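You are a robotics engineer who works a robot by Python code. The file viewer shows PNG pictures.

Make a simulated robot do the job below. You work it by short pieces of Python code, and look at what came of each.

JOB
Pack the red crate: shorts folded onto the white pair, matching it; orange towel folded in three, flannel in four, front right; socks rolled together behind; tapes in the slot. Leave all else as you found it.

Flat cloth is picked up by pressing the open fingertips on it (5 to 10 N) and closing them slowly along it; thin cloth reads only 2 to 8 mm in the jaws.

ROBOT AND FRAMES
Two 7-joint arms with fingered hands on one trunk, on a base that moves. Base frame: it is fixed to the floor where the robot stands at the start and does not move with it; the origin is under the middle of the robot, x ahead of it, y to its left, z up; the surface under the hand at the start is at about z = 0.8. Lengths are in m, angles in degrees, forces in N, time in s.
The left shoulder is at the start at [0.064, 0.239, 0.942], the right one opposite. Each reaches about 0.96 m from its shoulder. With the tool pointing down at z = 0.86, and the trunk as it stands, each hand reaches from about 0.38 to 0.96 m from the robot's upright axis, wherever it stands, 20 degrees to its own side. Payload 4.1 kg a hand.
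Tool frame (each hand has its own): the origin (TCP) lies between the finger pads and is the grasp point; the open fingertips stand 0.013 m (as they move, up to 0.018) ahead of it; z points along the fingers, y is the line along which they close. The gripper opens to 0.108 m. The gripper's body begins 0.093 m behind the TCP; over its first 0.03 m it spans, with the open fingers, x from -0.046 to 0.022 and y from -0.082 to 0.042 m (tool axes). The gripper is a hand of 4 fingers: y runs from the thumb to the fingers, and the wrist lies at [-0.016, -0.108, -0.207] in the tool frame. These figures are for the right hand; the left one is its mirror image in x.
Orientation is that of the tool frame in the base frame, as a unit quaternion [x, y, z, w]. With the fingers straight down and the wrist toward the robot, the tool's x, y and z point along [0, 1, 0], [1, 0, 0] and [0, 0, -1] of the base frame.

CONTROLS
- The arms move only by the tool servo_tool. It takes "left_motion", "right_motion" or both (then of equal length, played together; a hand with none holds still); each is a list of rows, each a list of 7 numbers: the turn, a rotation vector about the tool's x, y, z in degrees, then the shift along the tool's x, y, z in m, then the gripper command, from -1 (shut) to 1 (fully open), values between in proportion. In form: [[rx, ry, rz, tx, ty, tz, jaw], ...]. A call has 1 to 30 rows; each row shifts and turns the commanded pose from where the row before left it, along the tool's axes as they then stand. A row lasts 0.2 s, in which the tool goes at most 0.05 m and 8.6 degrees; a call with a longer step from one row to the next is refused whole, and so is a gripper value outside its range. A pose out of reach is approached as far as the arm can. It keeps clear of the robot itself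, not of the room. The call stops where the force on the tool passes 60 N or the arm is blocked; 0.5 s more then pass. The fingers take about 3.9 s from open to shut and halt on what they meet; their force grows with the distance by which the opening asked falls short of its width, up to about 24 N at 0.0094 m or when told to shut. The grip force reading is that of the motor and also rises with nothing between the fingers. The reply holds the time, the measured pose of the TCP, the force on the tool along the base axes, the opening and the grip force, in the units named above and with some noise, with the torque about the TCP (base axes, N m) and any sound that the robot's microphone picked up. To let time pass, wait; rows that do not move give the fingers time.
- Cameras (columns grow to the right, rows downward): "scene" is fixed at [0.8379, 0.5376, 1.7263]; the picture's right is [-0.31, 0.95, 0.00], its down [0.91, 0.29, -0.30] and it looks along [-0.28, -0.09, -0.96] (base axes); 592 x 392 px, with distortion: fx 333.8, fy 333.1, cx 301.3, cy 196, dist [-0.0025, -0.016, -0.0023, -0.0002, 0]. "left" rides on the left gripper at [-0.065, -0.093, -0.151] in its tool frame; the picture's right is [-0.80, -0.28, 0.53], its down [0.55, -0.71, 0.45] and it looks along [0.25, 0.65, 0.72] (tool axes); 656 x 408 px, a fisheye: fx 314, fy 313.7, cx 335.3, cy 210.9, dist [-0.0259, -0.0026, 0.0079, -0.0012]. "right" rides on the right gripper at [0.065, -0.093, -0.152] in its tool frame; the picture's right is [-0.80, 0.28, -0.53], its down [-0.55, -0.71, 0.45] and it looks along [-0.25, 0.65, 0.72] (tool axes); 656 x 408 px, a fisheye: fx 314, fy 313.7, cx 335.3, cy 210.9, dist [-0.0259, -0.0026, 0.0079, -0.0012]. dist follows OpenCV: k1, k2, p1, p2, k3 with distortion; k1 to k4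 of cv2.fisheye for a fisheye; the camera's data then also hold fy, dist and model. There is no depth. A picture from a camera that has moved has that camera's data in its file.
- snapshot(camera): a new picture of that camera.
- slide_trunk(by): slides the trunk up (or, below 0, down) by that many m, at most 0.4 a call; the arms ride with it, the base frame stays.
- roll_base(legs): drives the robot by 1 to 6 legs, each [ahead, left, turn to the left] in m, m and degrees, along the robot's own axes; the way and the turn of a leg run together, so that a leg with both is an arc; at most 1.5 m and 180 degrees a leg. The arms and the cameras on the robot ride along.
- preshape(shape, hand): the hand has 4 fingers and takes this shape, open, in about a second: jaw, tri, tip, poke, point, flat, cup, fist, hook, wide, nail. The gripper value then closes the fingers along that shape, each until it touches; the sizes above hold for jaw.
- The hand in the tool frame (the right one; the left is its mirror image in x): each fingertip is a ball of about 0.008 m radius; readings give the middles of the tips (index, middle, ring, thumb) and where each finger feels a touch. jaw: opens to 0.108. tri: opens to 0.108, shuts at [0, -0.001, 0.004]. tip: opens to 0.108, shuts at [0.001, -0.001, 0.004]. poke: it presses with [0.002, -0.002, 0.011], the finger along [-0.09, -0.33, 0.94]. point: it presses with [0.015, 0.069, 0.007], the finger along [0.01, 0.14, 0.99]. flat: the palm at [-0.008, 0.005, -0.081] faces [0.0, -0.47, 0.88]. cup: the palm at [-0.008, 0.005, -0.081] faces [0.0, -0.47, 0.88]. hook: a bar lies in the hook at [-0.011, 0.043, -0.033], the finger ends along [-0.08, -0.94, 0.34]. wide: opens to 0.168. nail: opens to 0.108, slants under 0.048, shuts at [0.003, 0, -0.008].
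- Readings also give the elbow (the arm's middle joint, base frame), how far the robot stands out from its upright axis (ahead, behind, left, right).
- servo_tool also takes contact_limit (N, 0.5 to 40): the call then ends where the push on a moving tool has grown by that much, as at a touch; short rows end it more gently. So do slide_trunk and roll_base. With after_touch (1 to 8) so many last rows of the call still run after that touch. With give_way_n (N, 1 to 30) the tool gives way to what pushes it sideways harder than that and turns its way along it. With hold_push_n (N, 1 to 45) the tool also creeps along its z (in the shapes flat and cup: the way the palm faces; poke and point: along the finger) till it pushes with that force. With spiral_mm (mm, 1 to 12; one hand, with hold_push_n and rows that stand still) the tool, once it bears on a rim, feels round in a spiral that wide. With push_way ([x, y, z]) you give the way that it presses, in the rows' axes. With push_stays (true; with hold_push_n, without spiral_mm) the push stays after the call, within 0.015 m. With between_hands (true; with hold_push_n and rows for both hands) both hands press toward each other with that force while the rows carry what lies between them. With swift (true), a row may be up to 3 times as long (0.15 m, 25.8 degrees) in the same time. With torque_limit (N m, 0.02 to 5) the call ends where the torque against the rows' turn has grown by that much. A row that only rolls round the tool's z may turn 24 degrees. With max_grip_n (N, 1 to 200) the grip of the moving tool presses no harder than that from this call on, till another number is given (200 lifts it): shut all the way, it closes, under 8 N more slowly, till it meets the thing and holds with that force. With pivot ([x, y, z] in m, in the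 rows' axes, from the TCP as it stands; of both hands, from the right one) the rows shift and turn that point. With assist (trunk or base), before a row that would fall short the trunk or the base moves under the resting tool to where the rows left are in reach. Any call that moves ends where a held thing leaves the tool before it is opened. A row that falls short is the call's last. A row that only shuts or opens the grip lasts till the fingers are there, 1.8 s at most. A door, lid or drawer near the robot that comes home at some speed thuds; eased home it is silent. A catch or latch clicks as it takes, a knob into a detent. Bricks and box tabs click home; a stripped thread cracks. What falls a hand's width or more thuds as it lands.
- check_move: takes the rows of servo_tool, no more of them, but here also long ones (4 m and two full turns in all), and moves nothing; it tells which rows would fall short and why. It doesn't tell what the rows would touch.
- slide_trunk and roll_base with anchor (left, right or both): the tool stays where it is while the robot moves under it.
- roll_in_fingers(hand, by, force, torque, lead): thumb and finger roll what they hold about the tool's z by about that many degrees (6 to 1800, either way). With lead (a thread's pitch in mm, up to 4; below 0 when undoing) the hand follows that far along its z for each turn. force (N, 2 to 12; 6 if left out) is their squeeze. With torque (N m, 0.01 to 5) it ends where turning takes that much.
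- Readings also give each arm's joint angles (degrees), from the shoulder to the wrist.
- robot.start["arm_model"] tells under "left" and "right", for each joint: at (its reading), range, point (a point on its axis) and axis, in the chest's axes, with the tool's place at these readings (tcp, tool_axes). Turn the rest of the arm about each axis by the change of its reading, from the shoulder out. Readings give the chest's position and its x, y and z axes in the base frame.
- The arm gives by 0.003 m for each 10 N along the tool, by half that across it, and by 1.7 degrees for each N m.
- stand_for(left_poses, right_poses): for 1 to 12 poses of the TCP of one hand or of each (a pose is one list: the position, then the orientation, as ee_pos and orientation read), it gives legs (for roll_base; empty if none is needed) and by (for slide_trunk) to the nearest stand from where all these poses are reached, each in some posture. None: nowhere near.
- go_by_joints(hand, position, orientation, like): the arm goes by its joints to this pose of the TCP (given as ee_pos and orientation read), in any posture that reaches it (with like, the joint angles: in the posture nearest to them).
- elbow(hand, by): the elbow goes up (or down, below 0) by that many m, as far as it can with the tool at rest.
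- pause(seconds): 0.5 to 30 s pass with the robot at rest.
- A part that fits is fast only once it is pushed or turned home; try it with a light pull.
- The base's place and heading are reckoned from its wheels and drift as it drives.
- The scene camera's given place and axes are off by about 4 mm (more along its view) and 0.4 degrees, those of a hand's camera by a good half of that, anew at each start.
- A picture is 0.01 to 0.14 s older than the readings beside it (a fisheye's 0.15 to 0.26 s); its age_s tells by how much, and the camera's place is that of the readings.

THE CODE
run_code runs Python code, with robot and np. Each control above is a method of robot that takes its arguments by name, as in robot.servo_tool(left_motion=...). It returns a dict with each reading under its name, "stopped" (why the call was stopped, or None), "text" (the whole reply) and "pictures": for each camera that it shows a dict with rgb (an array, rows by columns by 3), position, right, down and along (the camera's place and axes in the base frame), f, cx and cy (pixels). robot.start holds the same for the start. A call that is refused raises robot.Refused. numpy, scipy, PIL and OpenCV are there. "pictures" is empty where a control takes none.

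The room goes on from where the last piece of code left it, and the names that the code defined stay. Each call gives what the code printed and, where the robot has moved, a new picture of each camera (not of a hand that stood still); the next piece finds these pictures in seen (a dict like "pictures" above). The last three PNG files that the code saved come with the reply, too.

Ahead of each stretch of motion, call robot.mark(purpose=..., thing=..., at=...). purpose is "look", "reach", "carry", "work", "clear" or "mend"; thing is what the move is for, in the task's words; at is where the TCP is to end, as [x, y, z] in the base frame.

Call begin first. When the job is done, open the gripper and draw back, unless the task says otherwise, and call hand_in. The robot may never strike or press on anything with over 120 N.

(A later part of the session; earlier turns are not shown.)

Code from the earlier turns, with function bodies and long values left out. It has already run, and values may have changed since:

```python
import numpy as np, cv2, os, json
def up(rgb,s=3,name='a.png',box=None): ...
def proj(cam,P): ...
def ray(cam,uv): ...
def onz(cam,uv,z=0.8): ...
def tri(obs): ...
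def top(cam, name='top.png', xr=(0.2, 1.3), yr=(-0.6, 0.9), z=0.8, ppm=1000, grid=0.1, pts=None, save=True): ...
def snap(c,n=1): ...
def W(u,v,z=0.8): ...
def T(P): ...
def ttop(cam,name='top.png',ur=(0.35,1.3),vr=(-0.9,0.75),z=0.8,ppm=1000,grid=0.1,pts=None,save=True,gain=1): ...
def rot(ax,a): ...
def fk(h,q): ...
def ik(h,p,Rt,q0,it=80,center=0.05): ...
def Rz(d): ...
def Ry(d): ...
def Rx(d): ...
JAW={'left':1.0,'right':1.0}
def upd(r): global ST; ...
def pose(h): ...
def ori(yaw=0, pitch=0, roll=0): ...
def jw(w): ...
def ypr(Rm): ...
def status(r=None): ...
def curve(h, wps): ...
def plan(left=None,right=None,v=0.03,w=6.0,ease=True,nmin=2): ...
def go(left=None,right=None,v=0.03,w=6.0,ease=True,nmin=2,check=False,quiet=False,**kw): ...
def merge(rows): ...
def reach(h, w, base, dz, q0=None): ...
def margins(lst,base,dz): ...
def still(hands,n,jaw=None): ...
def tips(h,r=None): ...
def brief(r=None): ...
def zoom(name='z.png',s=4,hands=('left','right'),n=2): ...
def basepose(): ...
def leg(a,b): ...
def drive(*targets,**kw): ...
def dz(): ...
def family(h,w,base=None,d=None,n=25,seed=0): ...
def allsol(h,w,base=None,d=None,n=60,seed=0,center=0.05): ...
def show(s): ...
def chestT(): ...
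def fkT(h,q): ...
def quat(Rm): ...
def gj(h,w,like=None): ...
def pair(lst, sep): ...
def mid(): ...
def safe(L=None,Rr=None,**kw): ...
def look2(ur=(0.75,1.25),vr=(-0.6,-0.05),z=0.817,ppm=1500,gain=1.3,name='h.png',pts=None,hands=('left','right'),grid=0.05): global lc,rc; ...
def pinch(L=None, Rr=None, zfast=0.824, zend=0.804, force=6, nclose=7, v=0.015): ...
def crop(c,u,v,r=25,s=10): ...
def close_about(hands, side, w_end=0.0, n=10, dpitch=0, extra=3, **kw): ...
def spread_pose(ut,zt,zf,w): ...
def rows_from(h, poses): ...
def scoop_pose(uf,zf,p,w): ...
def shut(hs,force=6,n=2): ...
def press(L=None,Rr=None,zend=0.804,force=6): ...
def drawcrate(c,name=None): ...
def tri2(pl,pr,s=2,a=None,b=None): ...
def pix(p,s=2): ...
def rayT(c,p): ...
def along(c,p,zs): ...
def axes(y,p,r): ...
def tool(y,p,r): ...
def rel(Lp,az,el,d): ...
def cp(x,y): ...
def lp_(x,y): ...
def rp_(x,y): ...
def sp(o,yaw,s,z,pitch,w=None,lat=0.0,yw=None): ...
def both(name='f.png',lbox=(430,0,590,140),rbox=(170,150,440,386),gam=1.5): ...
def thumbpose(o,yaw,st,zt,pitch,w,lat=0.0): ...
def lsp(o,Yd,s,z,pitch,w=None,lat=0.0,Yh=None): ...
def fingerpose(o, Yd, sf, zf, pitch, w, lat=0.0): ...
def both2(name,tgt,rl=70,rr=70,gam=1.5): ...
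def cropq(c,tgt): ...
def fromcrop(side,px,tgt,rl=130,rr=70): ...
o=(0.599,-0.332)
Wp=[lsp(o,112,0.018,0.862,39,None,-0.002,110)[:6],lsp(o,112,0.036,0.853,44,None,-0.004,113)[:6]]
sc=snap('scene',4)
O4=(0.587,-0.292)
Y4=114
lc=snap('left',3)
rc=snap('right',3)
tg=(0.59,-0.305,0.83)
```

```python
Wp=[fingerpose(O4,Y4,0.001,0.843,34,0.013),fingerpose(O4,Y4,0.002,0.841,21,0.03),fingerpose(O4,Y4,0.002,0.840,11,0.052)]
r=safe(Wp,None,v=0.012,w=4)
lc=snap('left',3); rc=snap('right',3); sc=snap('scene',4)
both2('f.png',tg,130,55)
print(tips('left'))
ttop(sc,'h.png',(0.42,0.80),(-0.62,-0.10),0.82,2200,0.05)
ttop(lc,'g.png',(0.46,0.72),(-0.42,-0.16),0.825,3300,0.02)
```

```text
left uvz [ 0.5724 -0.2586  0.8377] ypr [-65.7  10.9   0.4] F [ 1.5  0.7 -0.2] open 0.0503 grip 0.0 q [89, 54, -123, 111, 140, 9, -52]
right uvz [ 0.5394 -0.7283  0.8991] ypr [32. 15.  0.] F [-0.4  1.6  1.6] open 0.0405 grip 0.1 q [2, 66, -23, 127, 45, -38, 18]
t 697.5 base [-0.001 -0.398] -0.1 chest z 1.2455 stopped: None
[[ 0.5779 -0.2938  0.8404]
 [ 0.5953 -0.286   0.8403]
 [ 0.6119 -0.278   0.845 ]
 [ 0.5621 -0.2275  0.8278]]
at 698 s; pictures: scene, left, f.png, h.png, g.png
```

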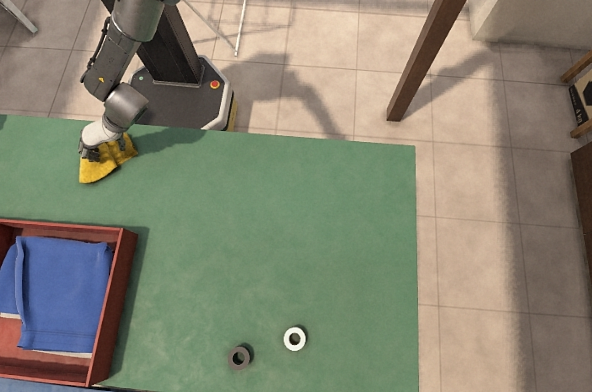

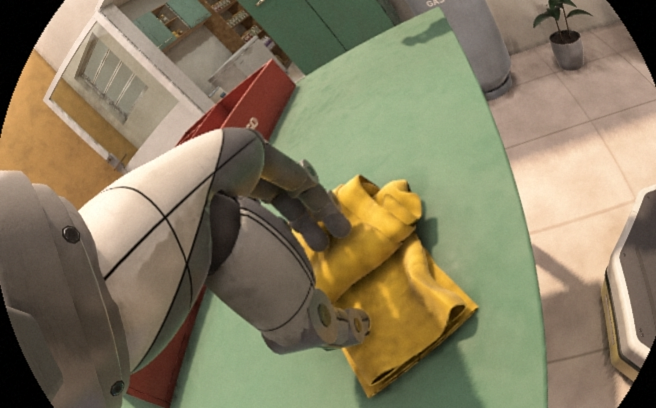

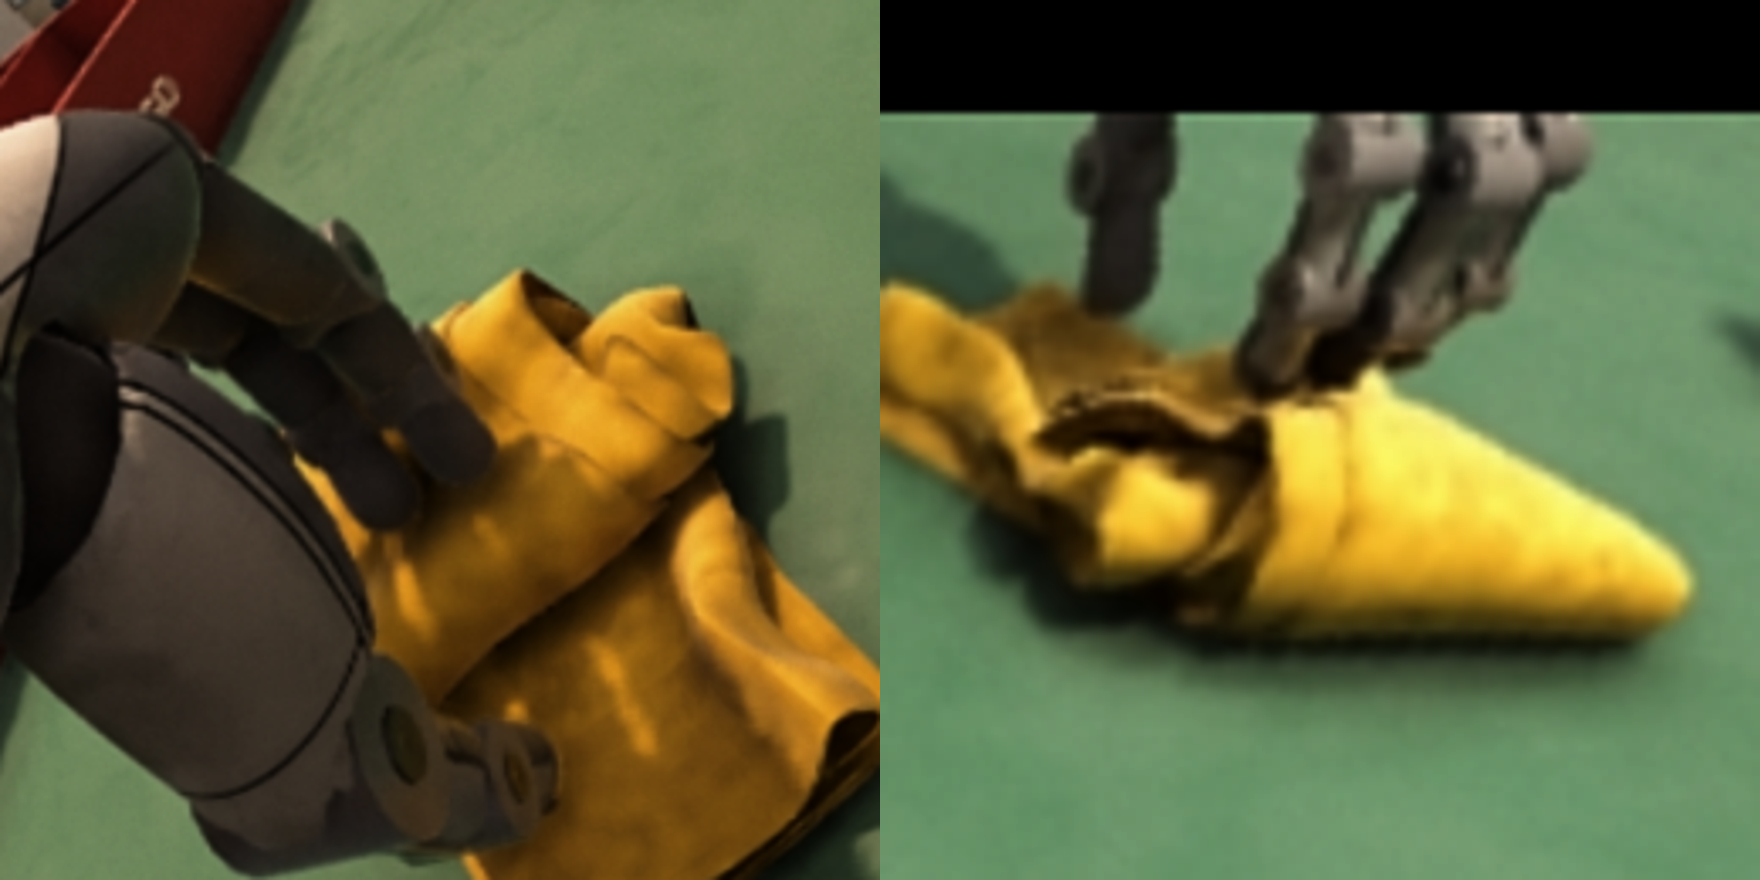

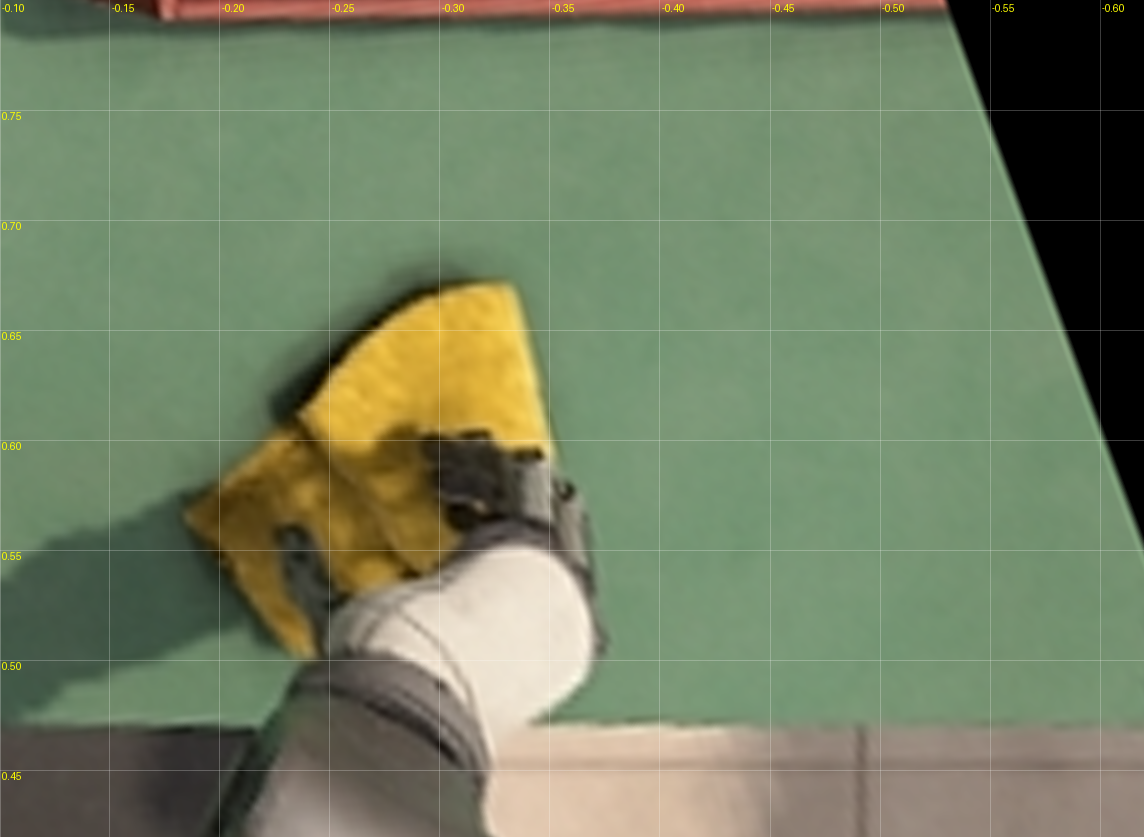

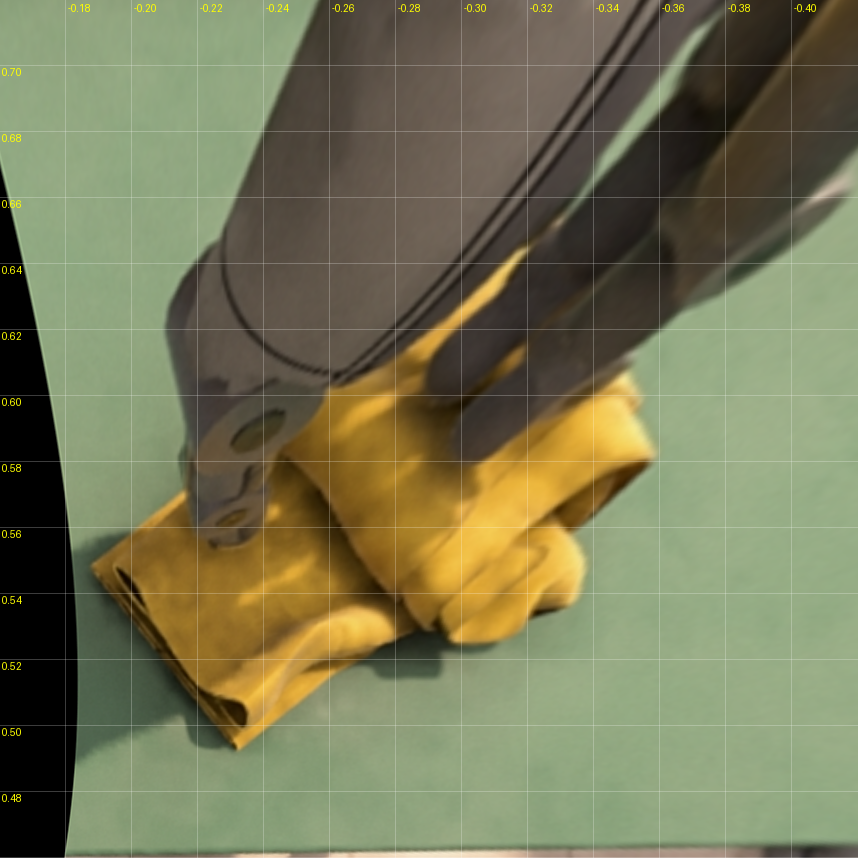

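```python
O5=(0.612,-0.343);Y5=110
robot.mark(purpose='reach',thing='socks: spine of the roll',at=W(*fingerpose(O5,Y5,-0.022,0.8105,-18,0.058)[:3]).tolist())
Wp=[(0.576,-0.266,0.860,-67,2,0,0.054),(0.590,-0.300,0.866,-69,-11,0,0.058),fingerpose(O5,Y5,-0.025,0.841,-17,0.058),fingerpose(O5,Y5,-0.022,0.8105,-18,0.058)]
print(np.round(Wp,3))
r=safe(Wp,None,v=0.02)
lc=snap('left',3); rc=snap('right',3)
both2('f.png',tg,140,55)
print(tips('left'))
```

```text
[[ 5.76e-01 -2.66e-01  8.60e-01 -6.70e+01  2.00e+00  0.00e+00  5.40e-02]
 [ 5.90e-01 -3.00e-01  8.66e-01 -6.90e+01 -1.10e+01  0.00e+00  5.80e-02]
 [ 6.09e-01 -3.34e-01  8.56e-01 -7.00e+01 -1.70e+01  0.00e+00  5.80e-02]
 [ 6.08e-01 -3.32e-01  8.26e-01 -7.00e+01 -1.80e+01  0.00e+00  5.80e-02]]
left uvz [ 0.6073 -0.3318  0.8263] ypr [-70.3 -18.5  -0.4] F [ 1.9 -0.   1.1] open 0.0578 grip 0.0 q [107, 19, -140, 93, 142, -7, -24]
right uvz [ 0.5395 -0.7291  0.8988] ypr [32. 15.  0.] F [-0.3 -1.5  3.3] open 0.0405 grip 0.0 q [2, 66, -23, 127, 45, -38, 18]
t 700.7 base [-0.001 -0.398] -0.1 chest z 1.2461 stopped: None
[[ 0.6105 -0.3659  0.8107]
 [ 0.6271 -0.3611  0.811 ]
 [ 0.6462 -0.3555  0.8144]
 [ 0.5991 -0.297   0.835 ]]
at 701 s; pictures: scene, left, f.png
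```

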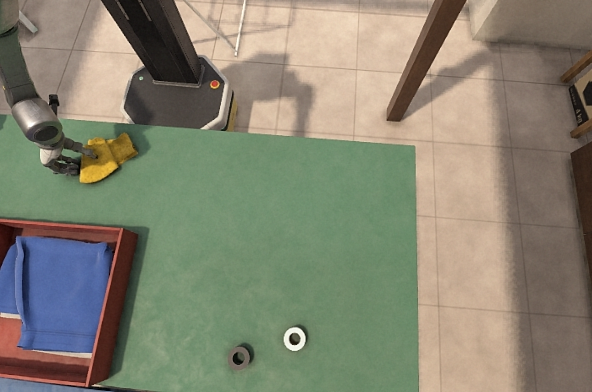

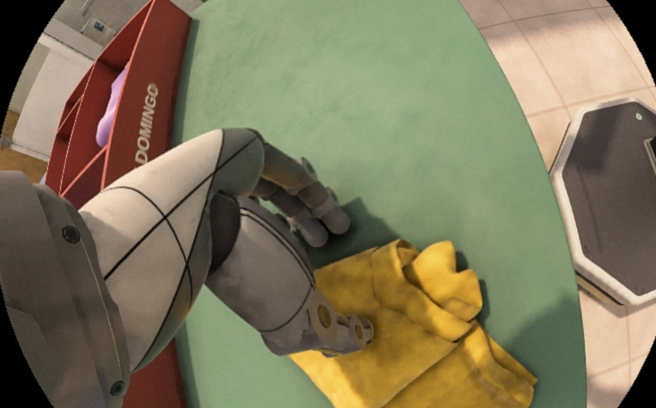

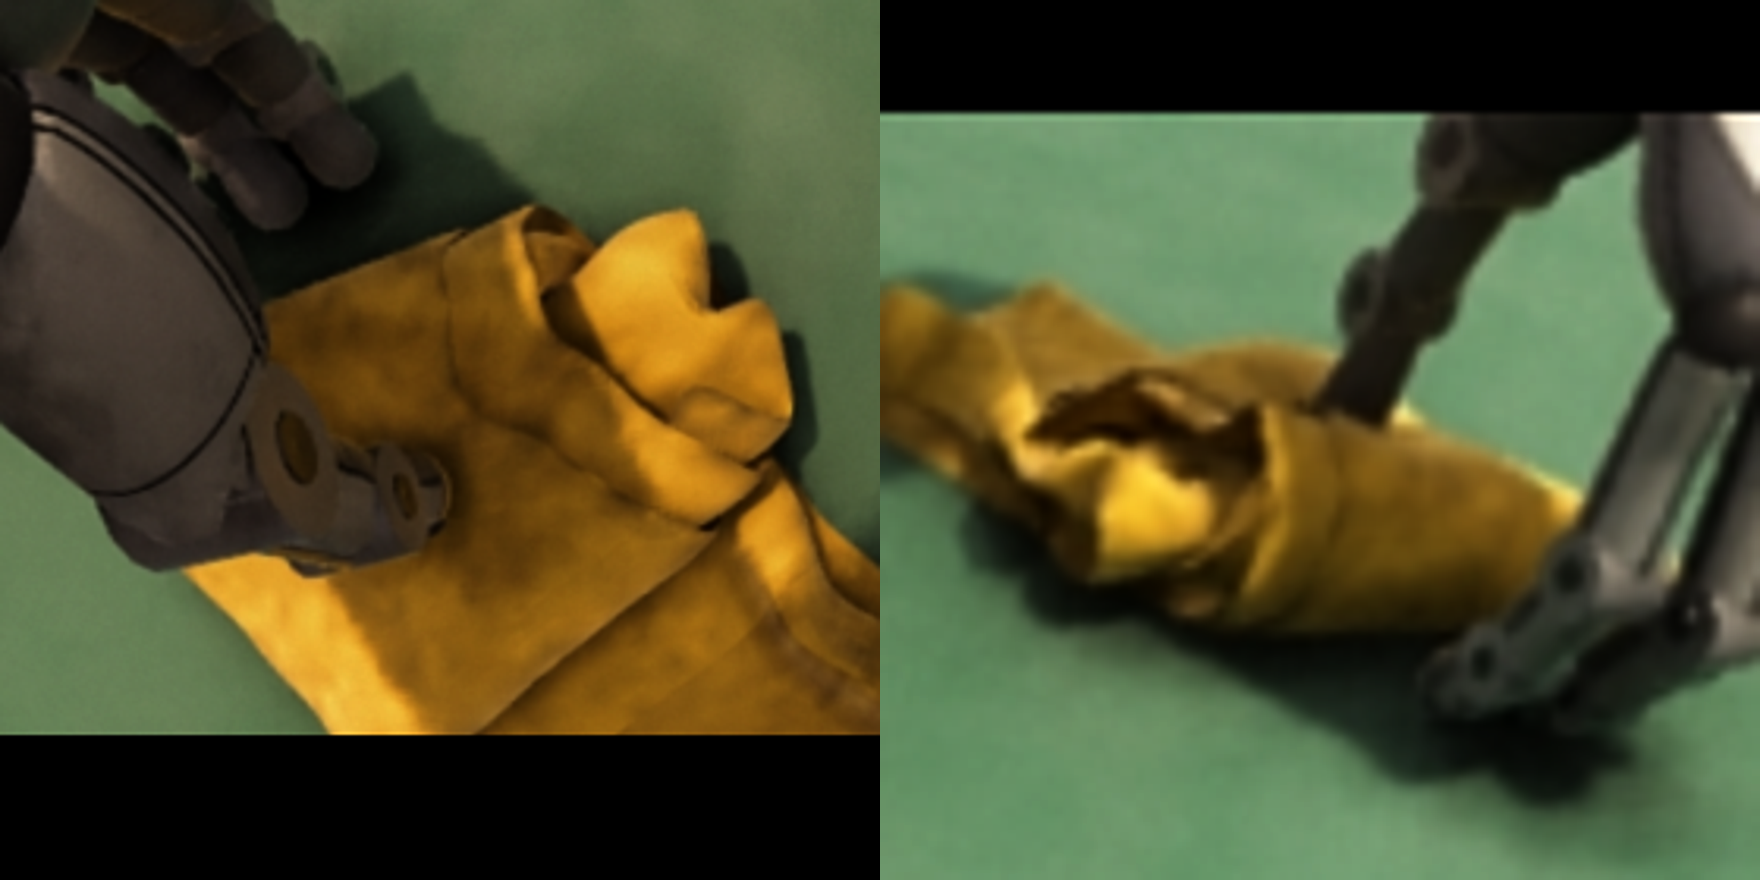

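```python
robot.mark(purpose='reach',thing='socks: fingers under the spine of the roll',at=W(*fingerpose(O5,Y5,0.029,0.8103,-40,0.013)[:3]).tolist())
Wp=[fingerpose(O5,Y5,-0.013,0.8100,-15,0.046),fingerpose(O5,Y5,0.003,0.8100,-21,0.031),fingerpose(O5,Y5,0.017,0.8102,-30,0.02),fingerpose(O5,Y5,0.029,0.8105,-40,0.013)]
r=safe(Wp,None,v=0.006,w=2.5)
lc=snap('left',3); rc=snap('right',3)
both2('f.png',tg,140,55)
print(tips('left'))
sc=snap('scene',4)
ttop(sc,'h.png',(0.42,0.80),(-0.52,-0.0),0.82,2200,0.05)
```

```text
left uvz [ 0.6004 -0.3082  0.824 ] ypr [-70.  -39.6   0.2] F [ 1.3 -1.   0.7] open 0.0112 grip 2.2 q [104, 16, -136, 87, 122, -33, -4]
right uvz [ 0.5395 -0.7288  0.8989] ypr [32. 15.  0.] F [-1.3 -1.   1.8] open 0.0405 grip 0.0 q [2, 66, -23, 127, 44, -38, 18]
t 704.0 base [-0.001 -0.398] -0.1 chest z 1.2463 stopped: None
[[ 0.5954 -0.3179  0.8138]
 [ 0.6122 -0.3116  0.8128]
 [ 0.6279 -0.3037  0.8187]
 [ 0.5957 -0.2947  0.8317]]
at 704 s; pictures: scene, left, f.png, h.png
```

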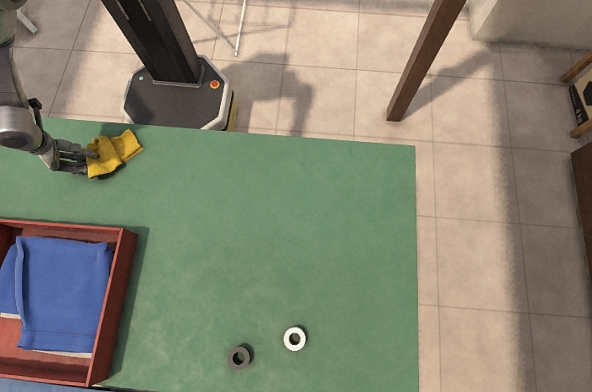

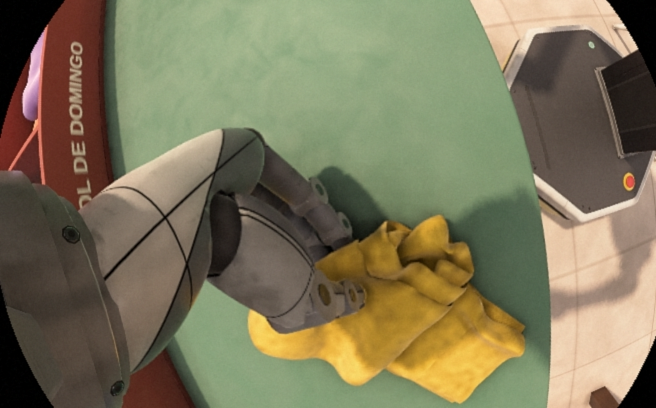

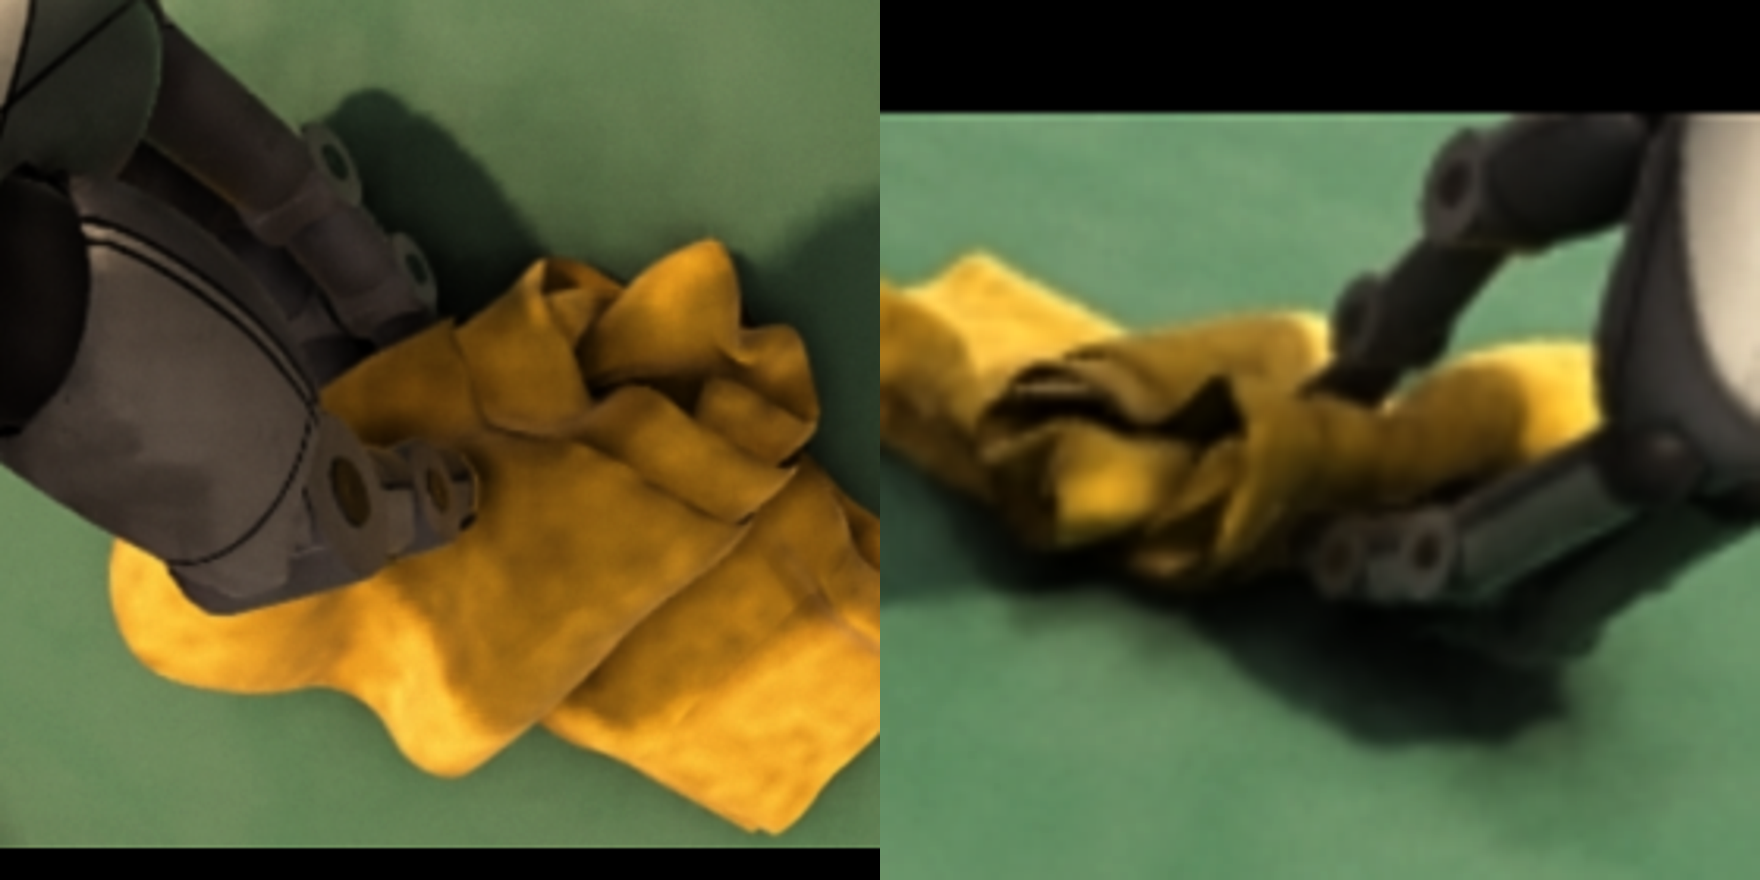

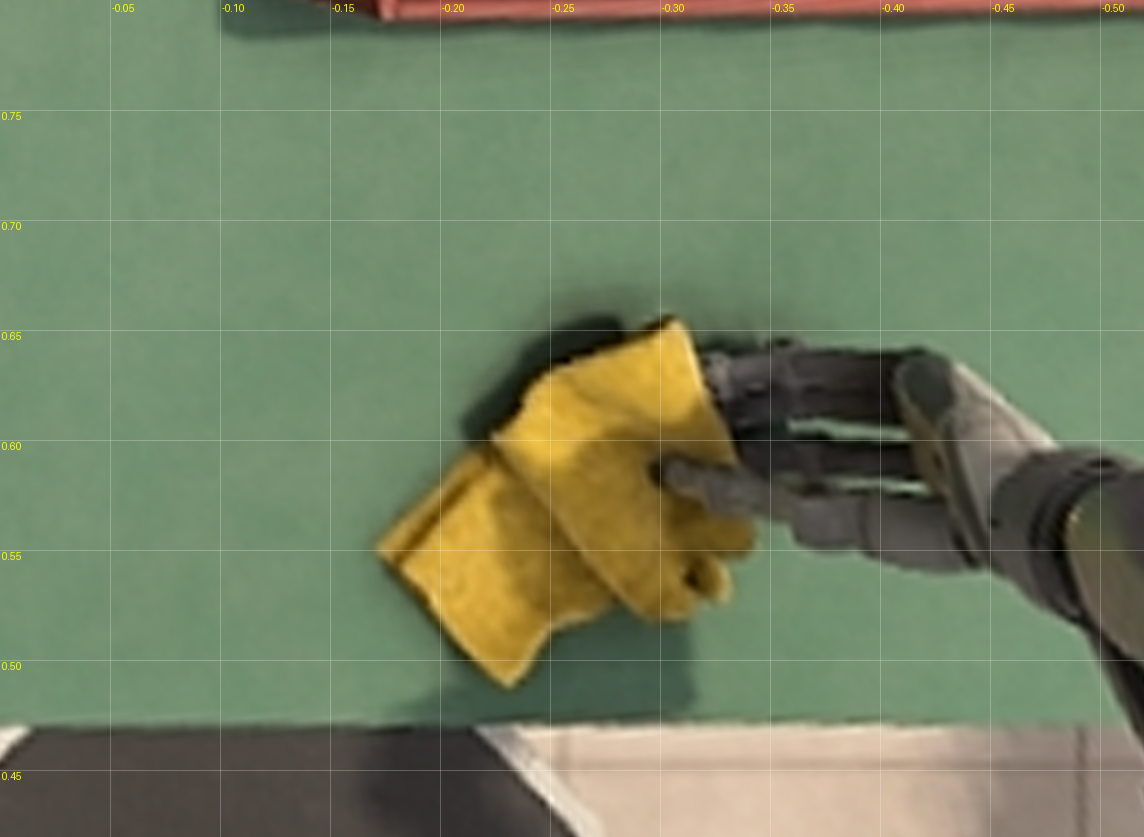

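```python
A=[(0.597,-0.297,0.850,-68,-20,0),(0.588,-0.272,0.873,-64,12,0),(0.572,-0.240,0.874,-60,44,0)]
B=[(0.556,-0.212,0.848,-58,47,0)]
c=go(A+B,None,check=True); print(c['text'][:400])
print(margins([('left',B[0]),('left',A[2])],(-0.001,-0.398,0),0.3))
robot.mark(purpose='work',thing='socks: last turn, onto the cuffs',at=W(*B[0][:3]).tolist())
JAW['left']=-1; r=robot.servo_tool(left_motion=[[0,0,0,0,0,0,-1]]*2); upd(r); status()
r=safe(A,None,v=0.02)
lc=snap('left',3); rc=snap('right',3); sc=snap('scene',4)
tg=(0.57,-0.25,0.84)
both2('f.png',tg,130,50)
ttop(sc,'h.png',(0.42,0.80),(-0.52,0.0),0.81,2200,0.05)
```

```text
every row is in reach
left fingertips at the last pose, as now bent (base frame): [[0.59, -0.097, 0.853], [0.604, -0.083, 0.854], [0.613, -0.067, 0.853], [0.582, -0.076, 0.834]]
[53, 48]
left uvz [ 0.6004 -0.3084  0.8241] ypr [-69.8 -39.5   0.2] F [ 1.3 -0.8  1. ] open 0.0051 grip 24.0 q [104, 16, -136, 87, 122, -33, -4]
right uvz [ 0.5395 -0.7289  0.8988] ypr [32. 15.  0.] F [-1.3 -1.   1.8] open 0.0405 grip 0.0 q [2, 66, -23, 127, 44, -38, 18]
t 705.4 base [-0.001 -0.398] -0.1 chest z 1.2463 stopped: None
left uvz [ 0.572  -0.2388  0.8737] ypr [-60.2  43.6   0.2] F [ 1.2  2.4 -1.5] open 0.0017 grip 23.7 q [25, 61, -63, 106, 24, 16, 27]
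right uvz [ 0.5396 -0.7282  0.8991] ypr [32.  14.9 -0. ] F [-0.8 -0.8  1.6] open 0.0405 grip 0.1 q [2, 66, -23, 127, 45, -38, 18]
t 709.5 base [-0.001 -0.398] -0.1 chest z 1.2454 stopped: None
at 710 s; pictures: scene, left, f.png, h.png
```

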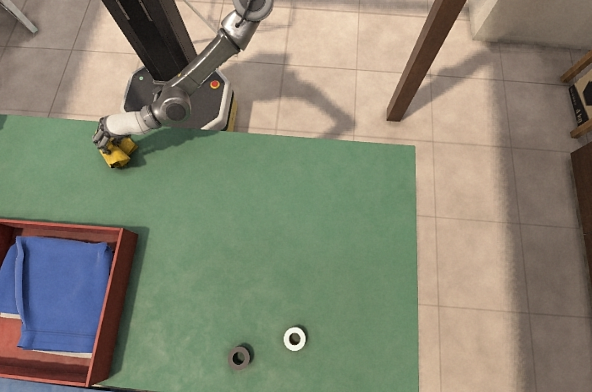

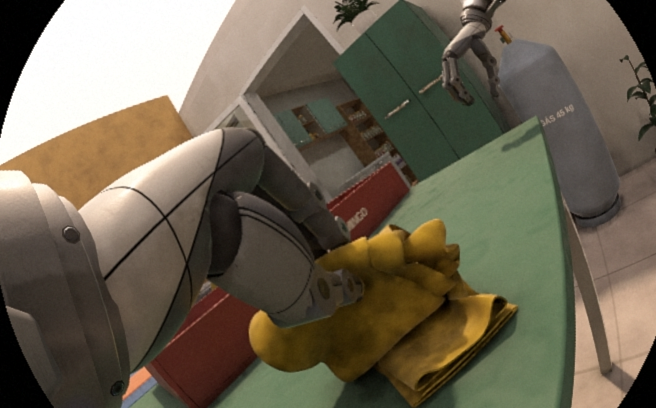

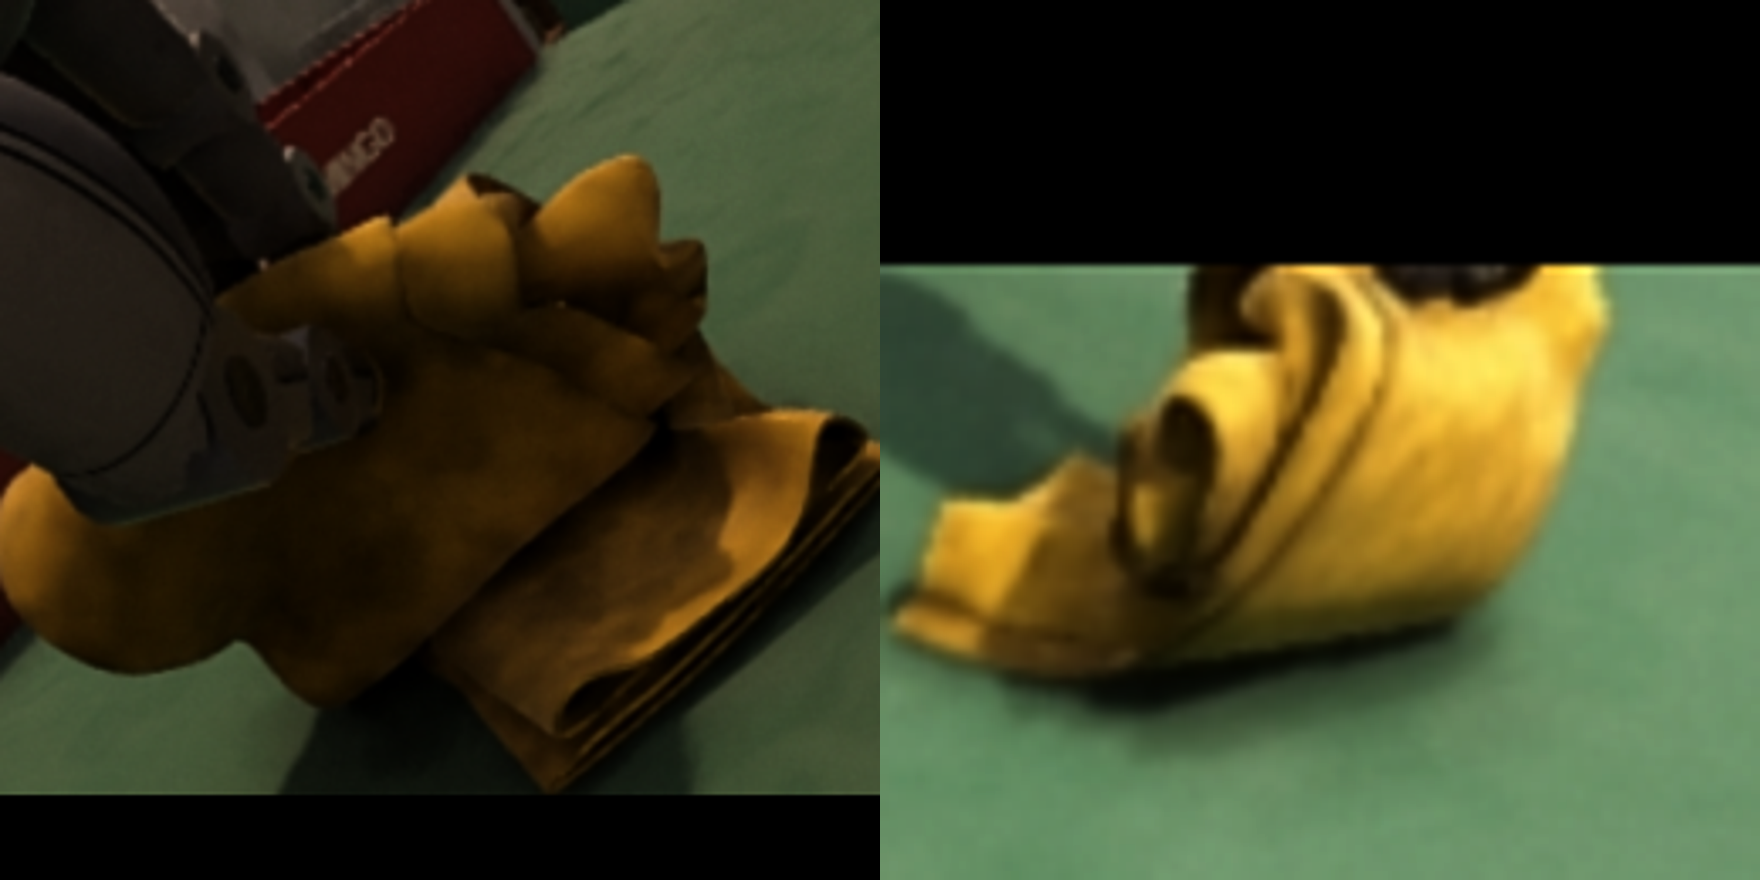

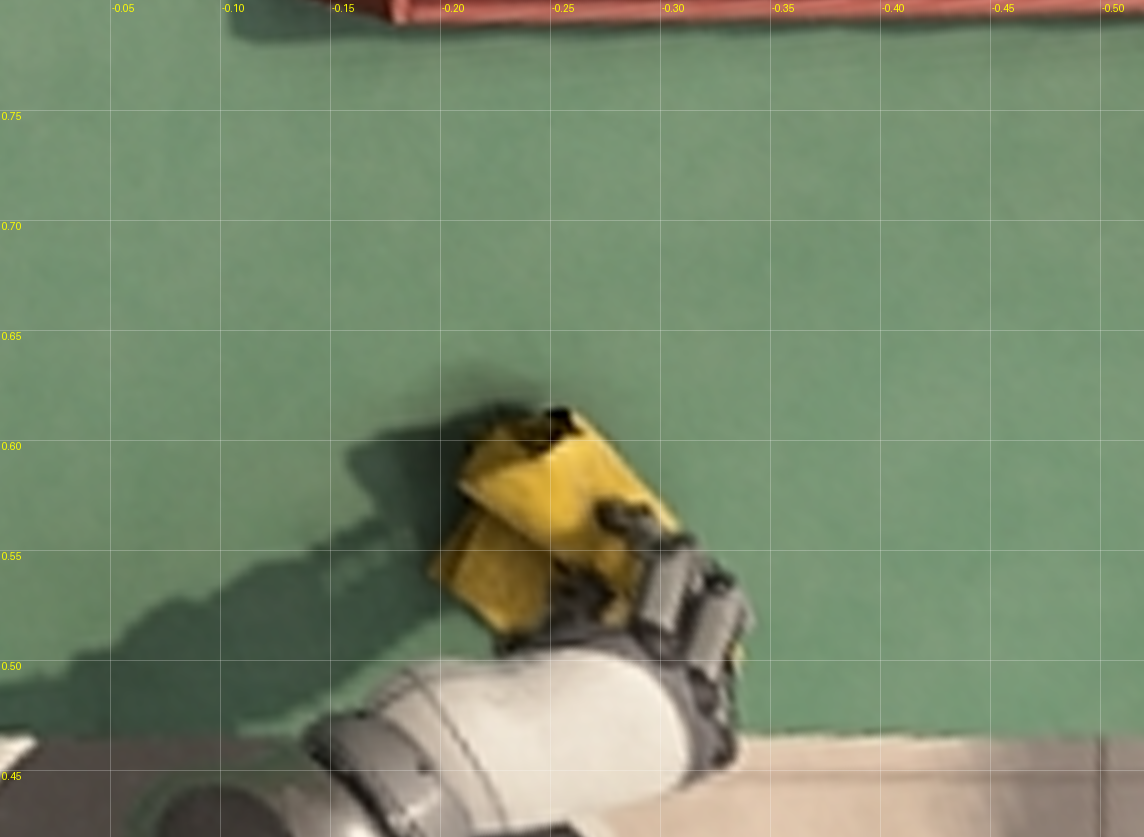

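```python
for nm,p in (('lower near corner',(658,425)),('mid edge',(520,552)),('far corner',(335,705)),('cuff far',(552,790)),('cuff near',(878,445)),('heel',(5,520))):
    print(nm, along(lc,fromcrop('l',p,tg,130,50),[0.805,0.82,0.83,0.84,0.86]))
for a,b in (((658,425),(1125,560)),((690,380),(1160,595)),((878,445),(895,620)),((630,160),(1185,400)),((472,180),(1335,300))):
    print(tri2(fromcrop('l',a,tg,130,50),fromcrop('r',b,tg,130,50),1))
print(along(rc,fromcrop('r',(1470,615),tg,130,50),[0.803,0.81,0.82]),along(rc,fromcrop('r',(1140,668),tg,130,50),[0.803,0.81,0.82]))
```

```text
lower near corner [[0.554, -0.29, 0.805], [0.538, -0.268, 0.82], [0.527, -0.253, 0.83], [0.516, -0.239, 0.84], [0.494, -0.209, 0.86]]
mid edge [[0.576, -0.255, 0.805], [0.557, -0.238, 0.82], [0.544, -0.226, 0.83], [0.531, -0.214, 0.84], [0.506, -0.191, 0.86]]
far corner [[0.603, -0.212, 0.805], [0.58, -0.2, 0.82], [0.565, -0.192, 0.83], [0.55, -0.185, 0.84], [0.519, -0.169, 0.86]]
cuff far [[0.537, -0.194, 0.805], [0.523, -0.185, 0.82], [0.513, -0.179, 0.83], [0.504, -0.172, 0.84], [0.485, -0.16, 0.86]]
cuff near [[0.497, -0.264, 0.805], [0.488, -0.245, 0.82], [0.482, -0.233, 0.83], [0.476, -0.221, 0.84], [0.464, -0.196, 0.86]]
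heel [[0.951, -0.315, 0.805], [0.882, -0.29, 0.82], [0.837, -0.273, 0.83], [0.791, -0.256, 0.84], [0.701, -0.222, 0.86]]
(array([ 0.5335, -0.2638,  0.8216]), 0.0037)
(array([ 0.5356, -0.2806,  0.8205]), 0.002)
(array([ 0.4935, -0.2613,  0.806 ]), 0.0045)
(array([ 0.5256, -0.2916,  0.8627]), 0.0027)
(array([ 0.5492, -0.2769,  0.8779]), 0.0001)
[[0.62, -0.234, 0.803], [0.612, -0.25, 0.81], [0.602, -0.273, 0.82]] [[0.54, -0.272, 0.803], [0.535, -0.287, 0.81], [0.528, -0.309, 0.82]]
at 710 s; pictures: none, as the robot has not moved
```

```python
o=(0.572,-0.239)
Wp=[lsp(o,132,0.016,0.865,46,None,0,123)[:6],lsp(o,132,0.033,0.852,47,None,0,126)[:6],lsp(o,132,0.042,0.843,47,None,0,128)[:6]]
robot.mark(purpose='work',thing='socks: last turn, onto the cuffs',at=W(*Wp[-1][:3]).tolist())
r=safe(Wp,None,v=0.012)
lc=snap('left',3); rc=snap('right',3); sc=snap('scene',4)
tg=(0.555,-0.225,0.83)
both2('f.png',tg,140,50)
ttop(sc,'h.png',(0.42,0.80),(-0.52,0.0),0.81,2200,0.05)
```

```text
left uvz [ 0.5433 -0.2088  0.8429] ypr [-51.7  47.   -0.4] F [ 1.1  2.7 -0.7] open 0.002 grip 24.0 q [9, 57, -50, 108, 24, 16, 18]
right uvz [ 0.5394 -0.7281  0.8991] ypr [32.  14.9 -0. ] F [-0.9 -0.8  1.8] open 0.0405 grip 0.0 q [2, 66, -23, 127, 45, -38, 18]
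t 712.2 base [-0.001 -0.398] -0.1 chest z 1.2454 stopped: None
at 712 s; pictures: scene, left, f.png, h.png
```

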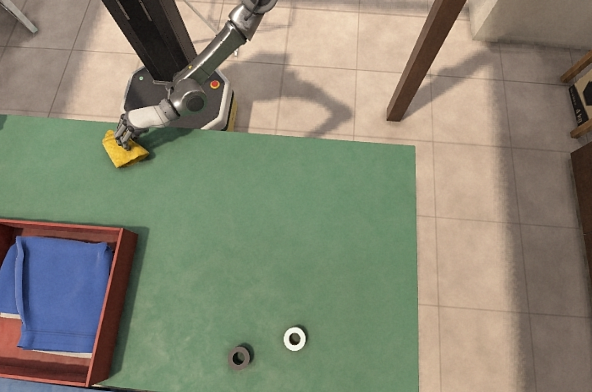

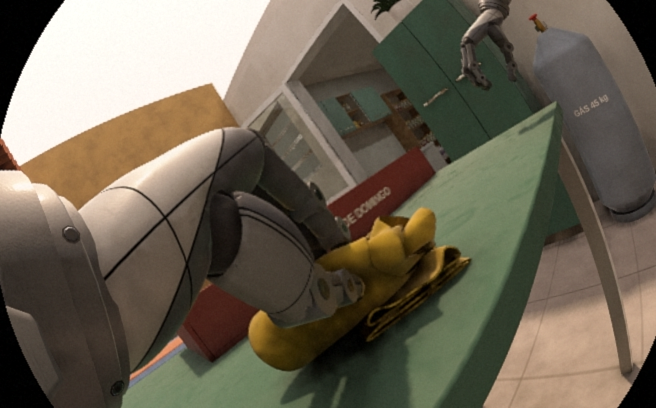

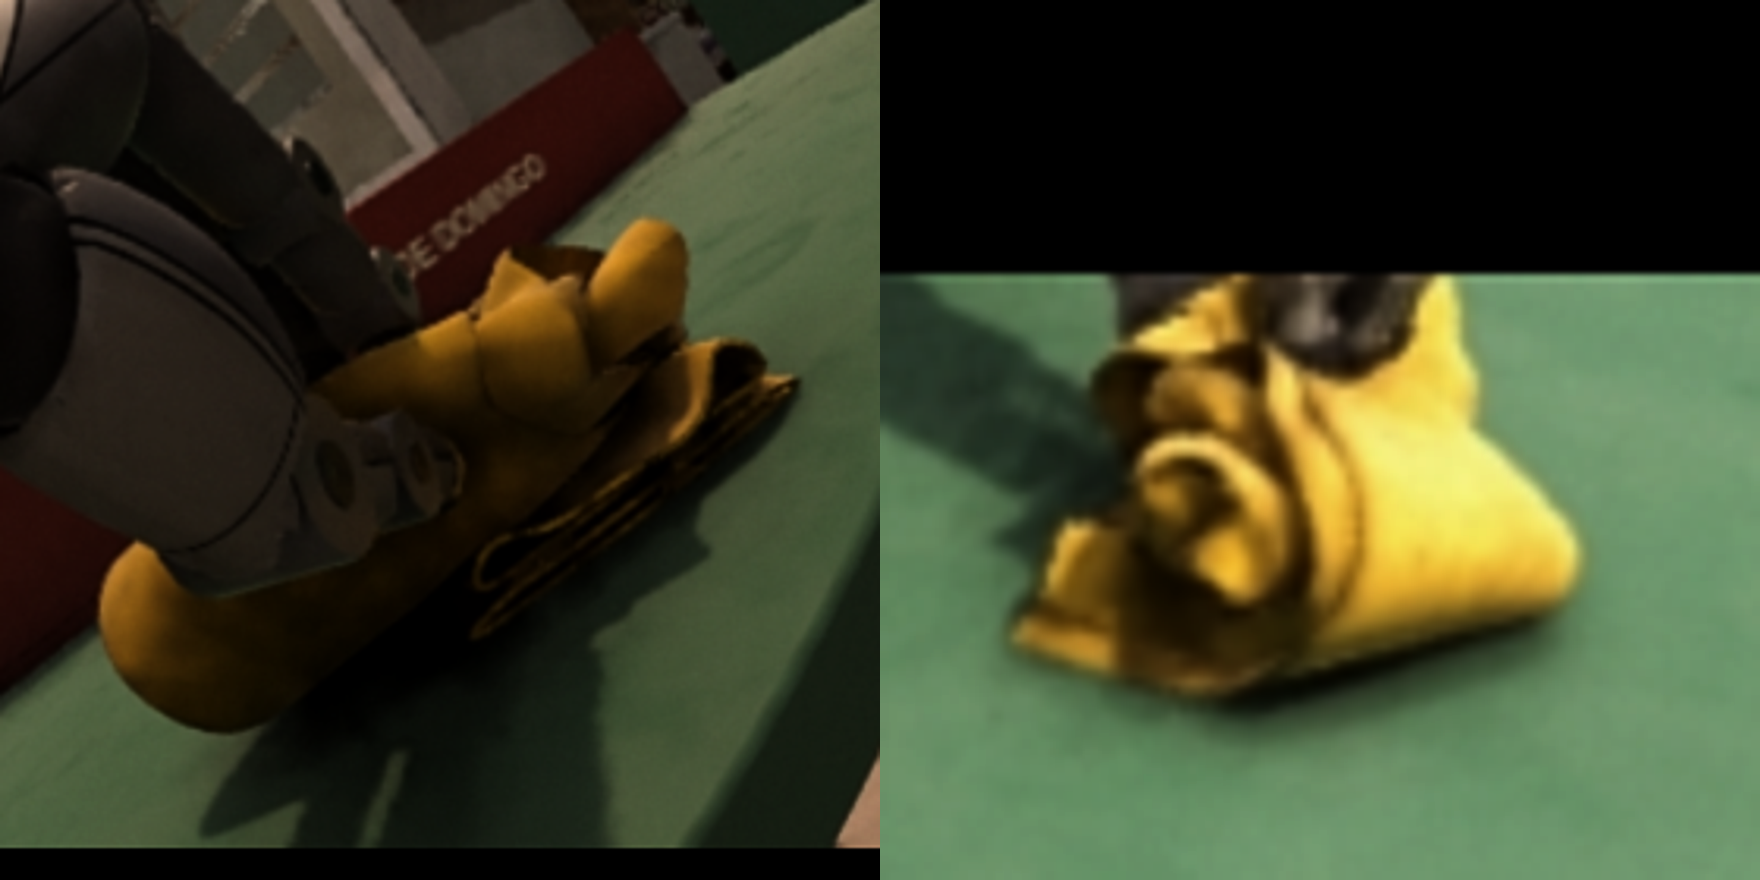

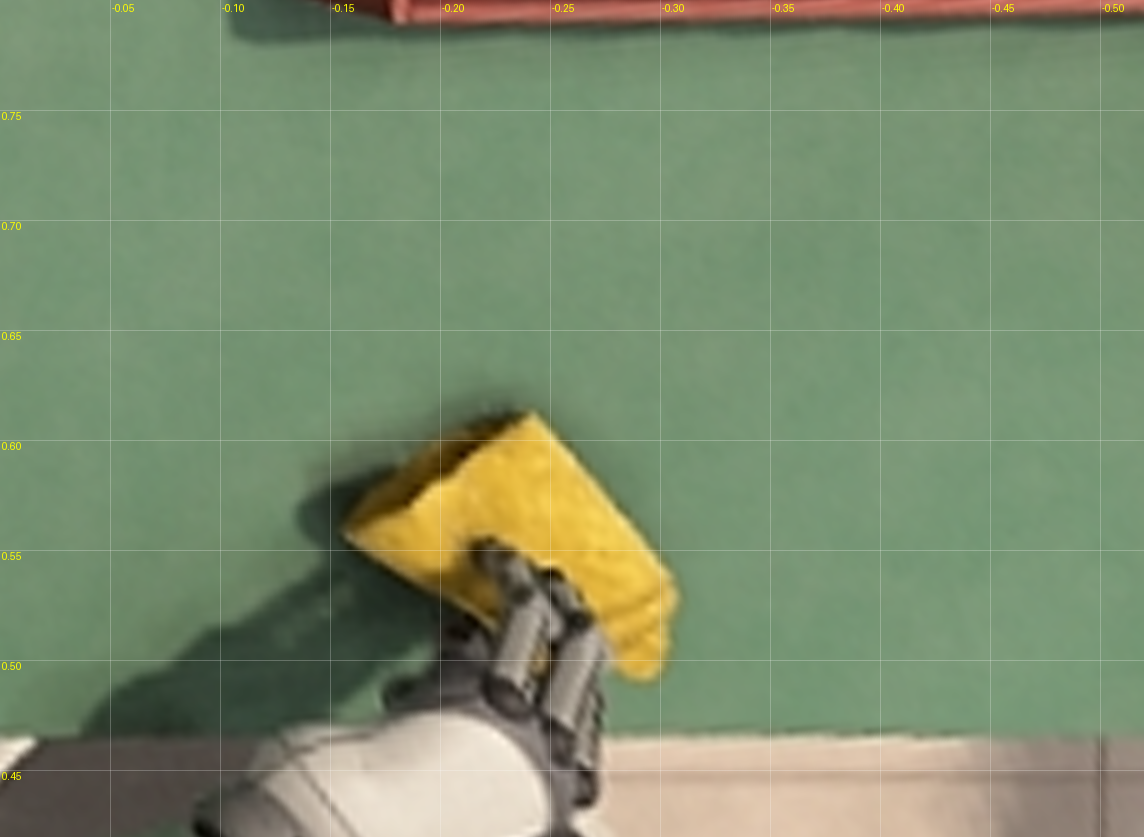

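```python
O6=(0.549,-0.216);Y6=130
robot.mark(purpose='work',thing='socks: hold the roll and slide the thumb out',at=W(*fingerpose(O6,Y6,0.0,0.845,10,0.056)[:3]).tolist())
Wp=[fingerpose(O6,Y6,-0.002,0.845,34,0.013),fingerpose(O6,Y6,-0.004,0.845,21,0.032),fingerpose(O6,Y6,-0.005,0.846,10,0.056)]
r=safe(Wp,None,v=0.012,w=4)
lc=snap('left',3); rc=snap('right',3); sc=snap('scene',4)
both2('f.png',tg,140,50)
print(tips('left'))
ttop(sc,'h.png',(0.42,0.80),(-0.52,0.0),0.825,2200,0.05)
ttop(lc,'g.png',(0.44,0.68),(-0.34,-0.10),0.825,3500,0.02)
print(r['text'])
```

```text
left uvz [ 0.5287 -0.1925  0.845 ] ypr [-50.1  10.2   0.3] F [ 1.9  1.2 -0.8] open 0.052 grip 0.2 q [30, 68, -65, 124, 34, -28, 29]
right uvz [ 0.5393 -0.7281  0.8991] ypr [32. 15.  0.] F [-1.  -0.8  1.5] open 0.0405 grip 0.0 q [2, 66, -23, 127, 45, -38, 18]
t 715.1 base [-0.001 -0.398] -0.1 chest z 1.2466 stopped: None
[[ 0.5439 -0.2251  0.847 ]
 [ 0.5593 -0.2128  0.8472]
 [ 0.5725 -0.2023  0.8513]
 [ 0.5086 -0.1647  0.8359]]
t: 715.1
left_ee_pos: [0.5584, -0.0686, 0.845]
left_orientation: [0.892, 0.444, 0.042, 0.078]
left_force: [1.6, 1.6, -0.8]
left_ft_torque: [-0.31, 0.4, -0.35]
left_opening: 0.052
left_finger_force: 0.2
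left_shape: jaw
left_fingertips: [[-0.0093, 0.0346, 0.0041], [0.0105, 0.0351, 0.0041], [0.0273, 0.0362, 0.0002], [0.0024, -0.0352, 0.003]]
left_joint angles: [30.5, 68.4, -65.1, 123.5, 33.5, -28.1, 28.7]
left_elbow: [0.183, 0.22, 1.123]
right_ee_pos: [0.6893, -0.5881, 0.8991]
right_orientation: [0.379, 0.916, 0.121, 0.05]
right_force: [-0.8, -1.0, 1.5]
right_ft_torque: [-0.06, -0.13, 0.05]
right_opening: 0.0405
right_finger_force: 0.0
right_shape: jaw
right_fingertips: [[0.0086, 0.0274, 0.0042], [-0.0099, 0.0285, 0.0038], [-0.0272, 0.028, 0.0002], [-0.0022, -0.0284, 0.003]]
right_joint angles: [1.7, 66.4, -23.1, 126.6, 44.8, -37.6, 17.5]
right_elbow: [0.326, -0.933, 1.083]
left joints allow a turn about the tool's z of: [20.0, -130.0]
trunk travel left (down, up): [-0.753, 0.187]
robot x, y, heading: [0.0884, -0.3878, 12.9]
stands out: [0.6, 0.29, 0.64, 0.67]
chest position: [0.0939, -0.387, 1.2466]
chest axes: [[0.9747, 0.2234, -0.0026], [-0.2234, 0.9747, 0.0002], [0.0026, 0.0004, 1.0]]
at 715 s; pictures: scene, left, f.png, h.png, g.png
```

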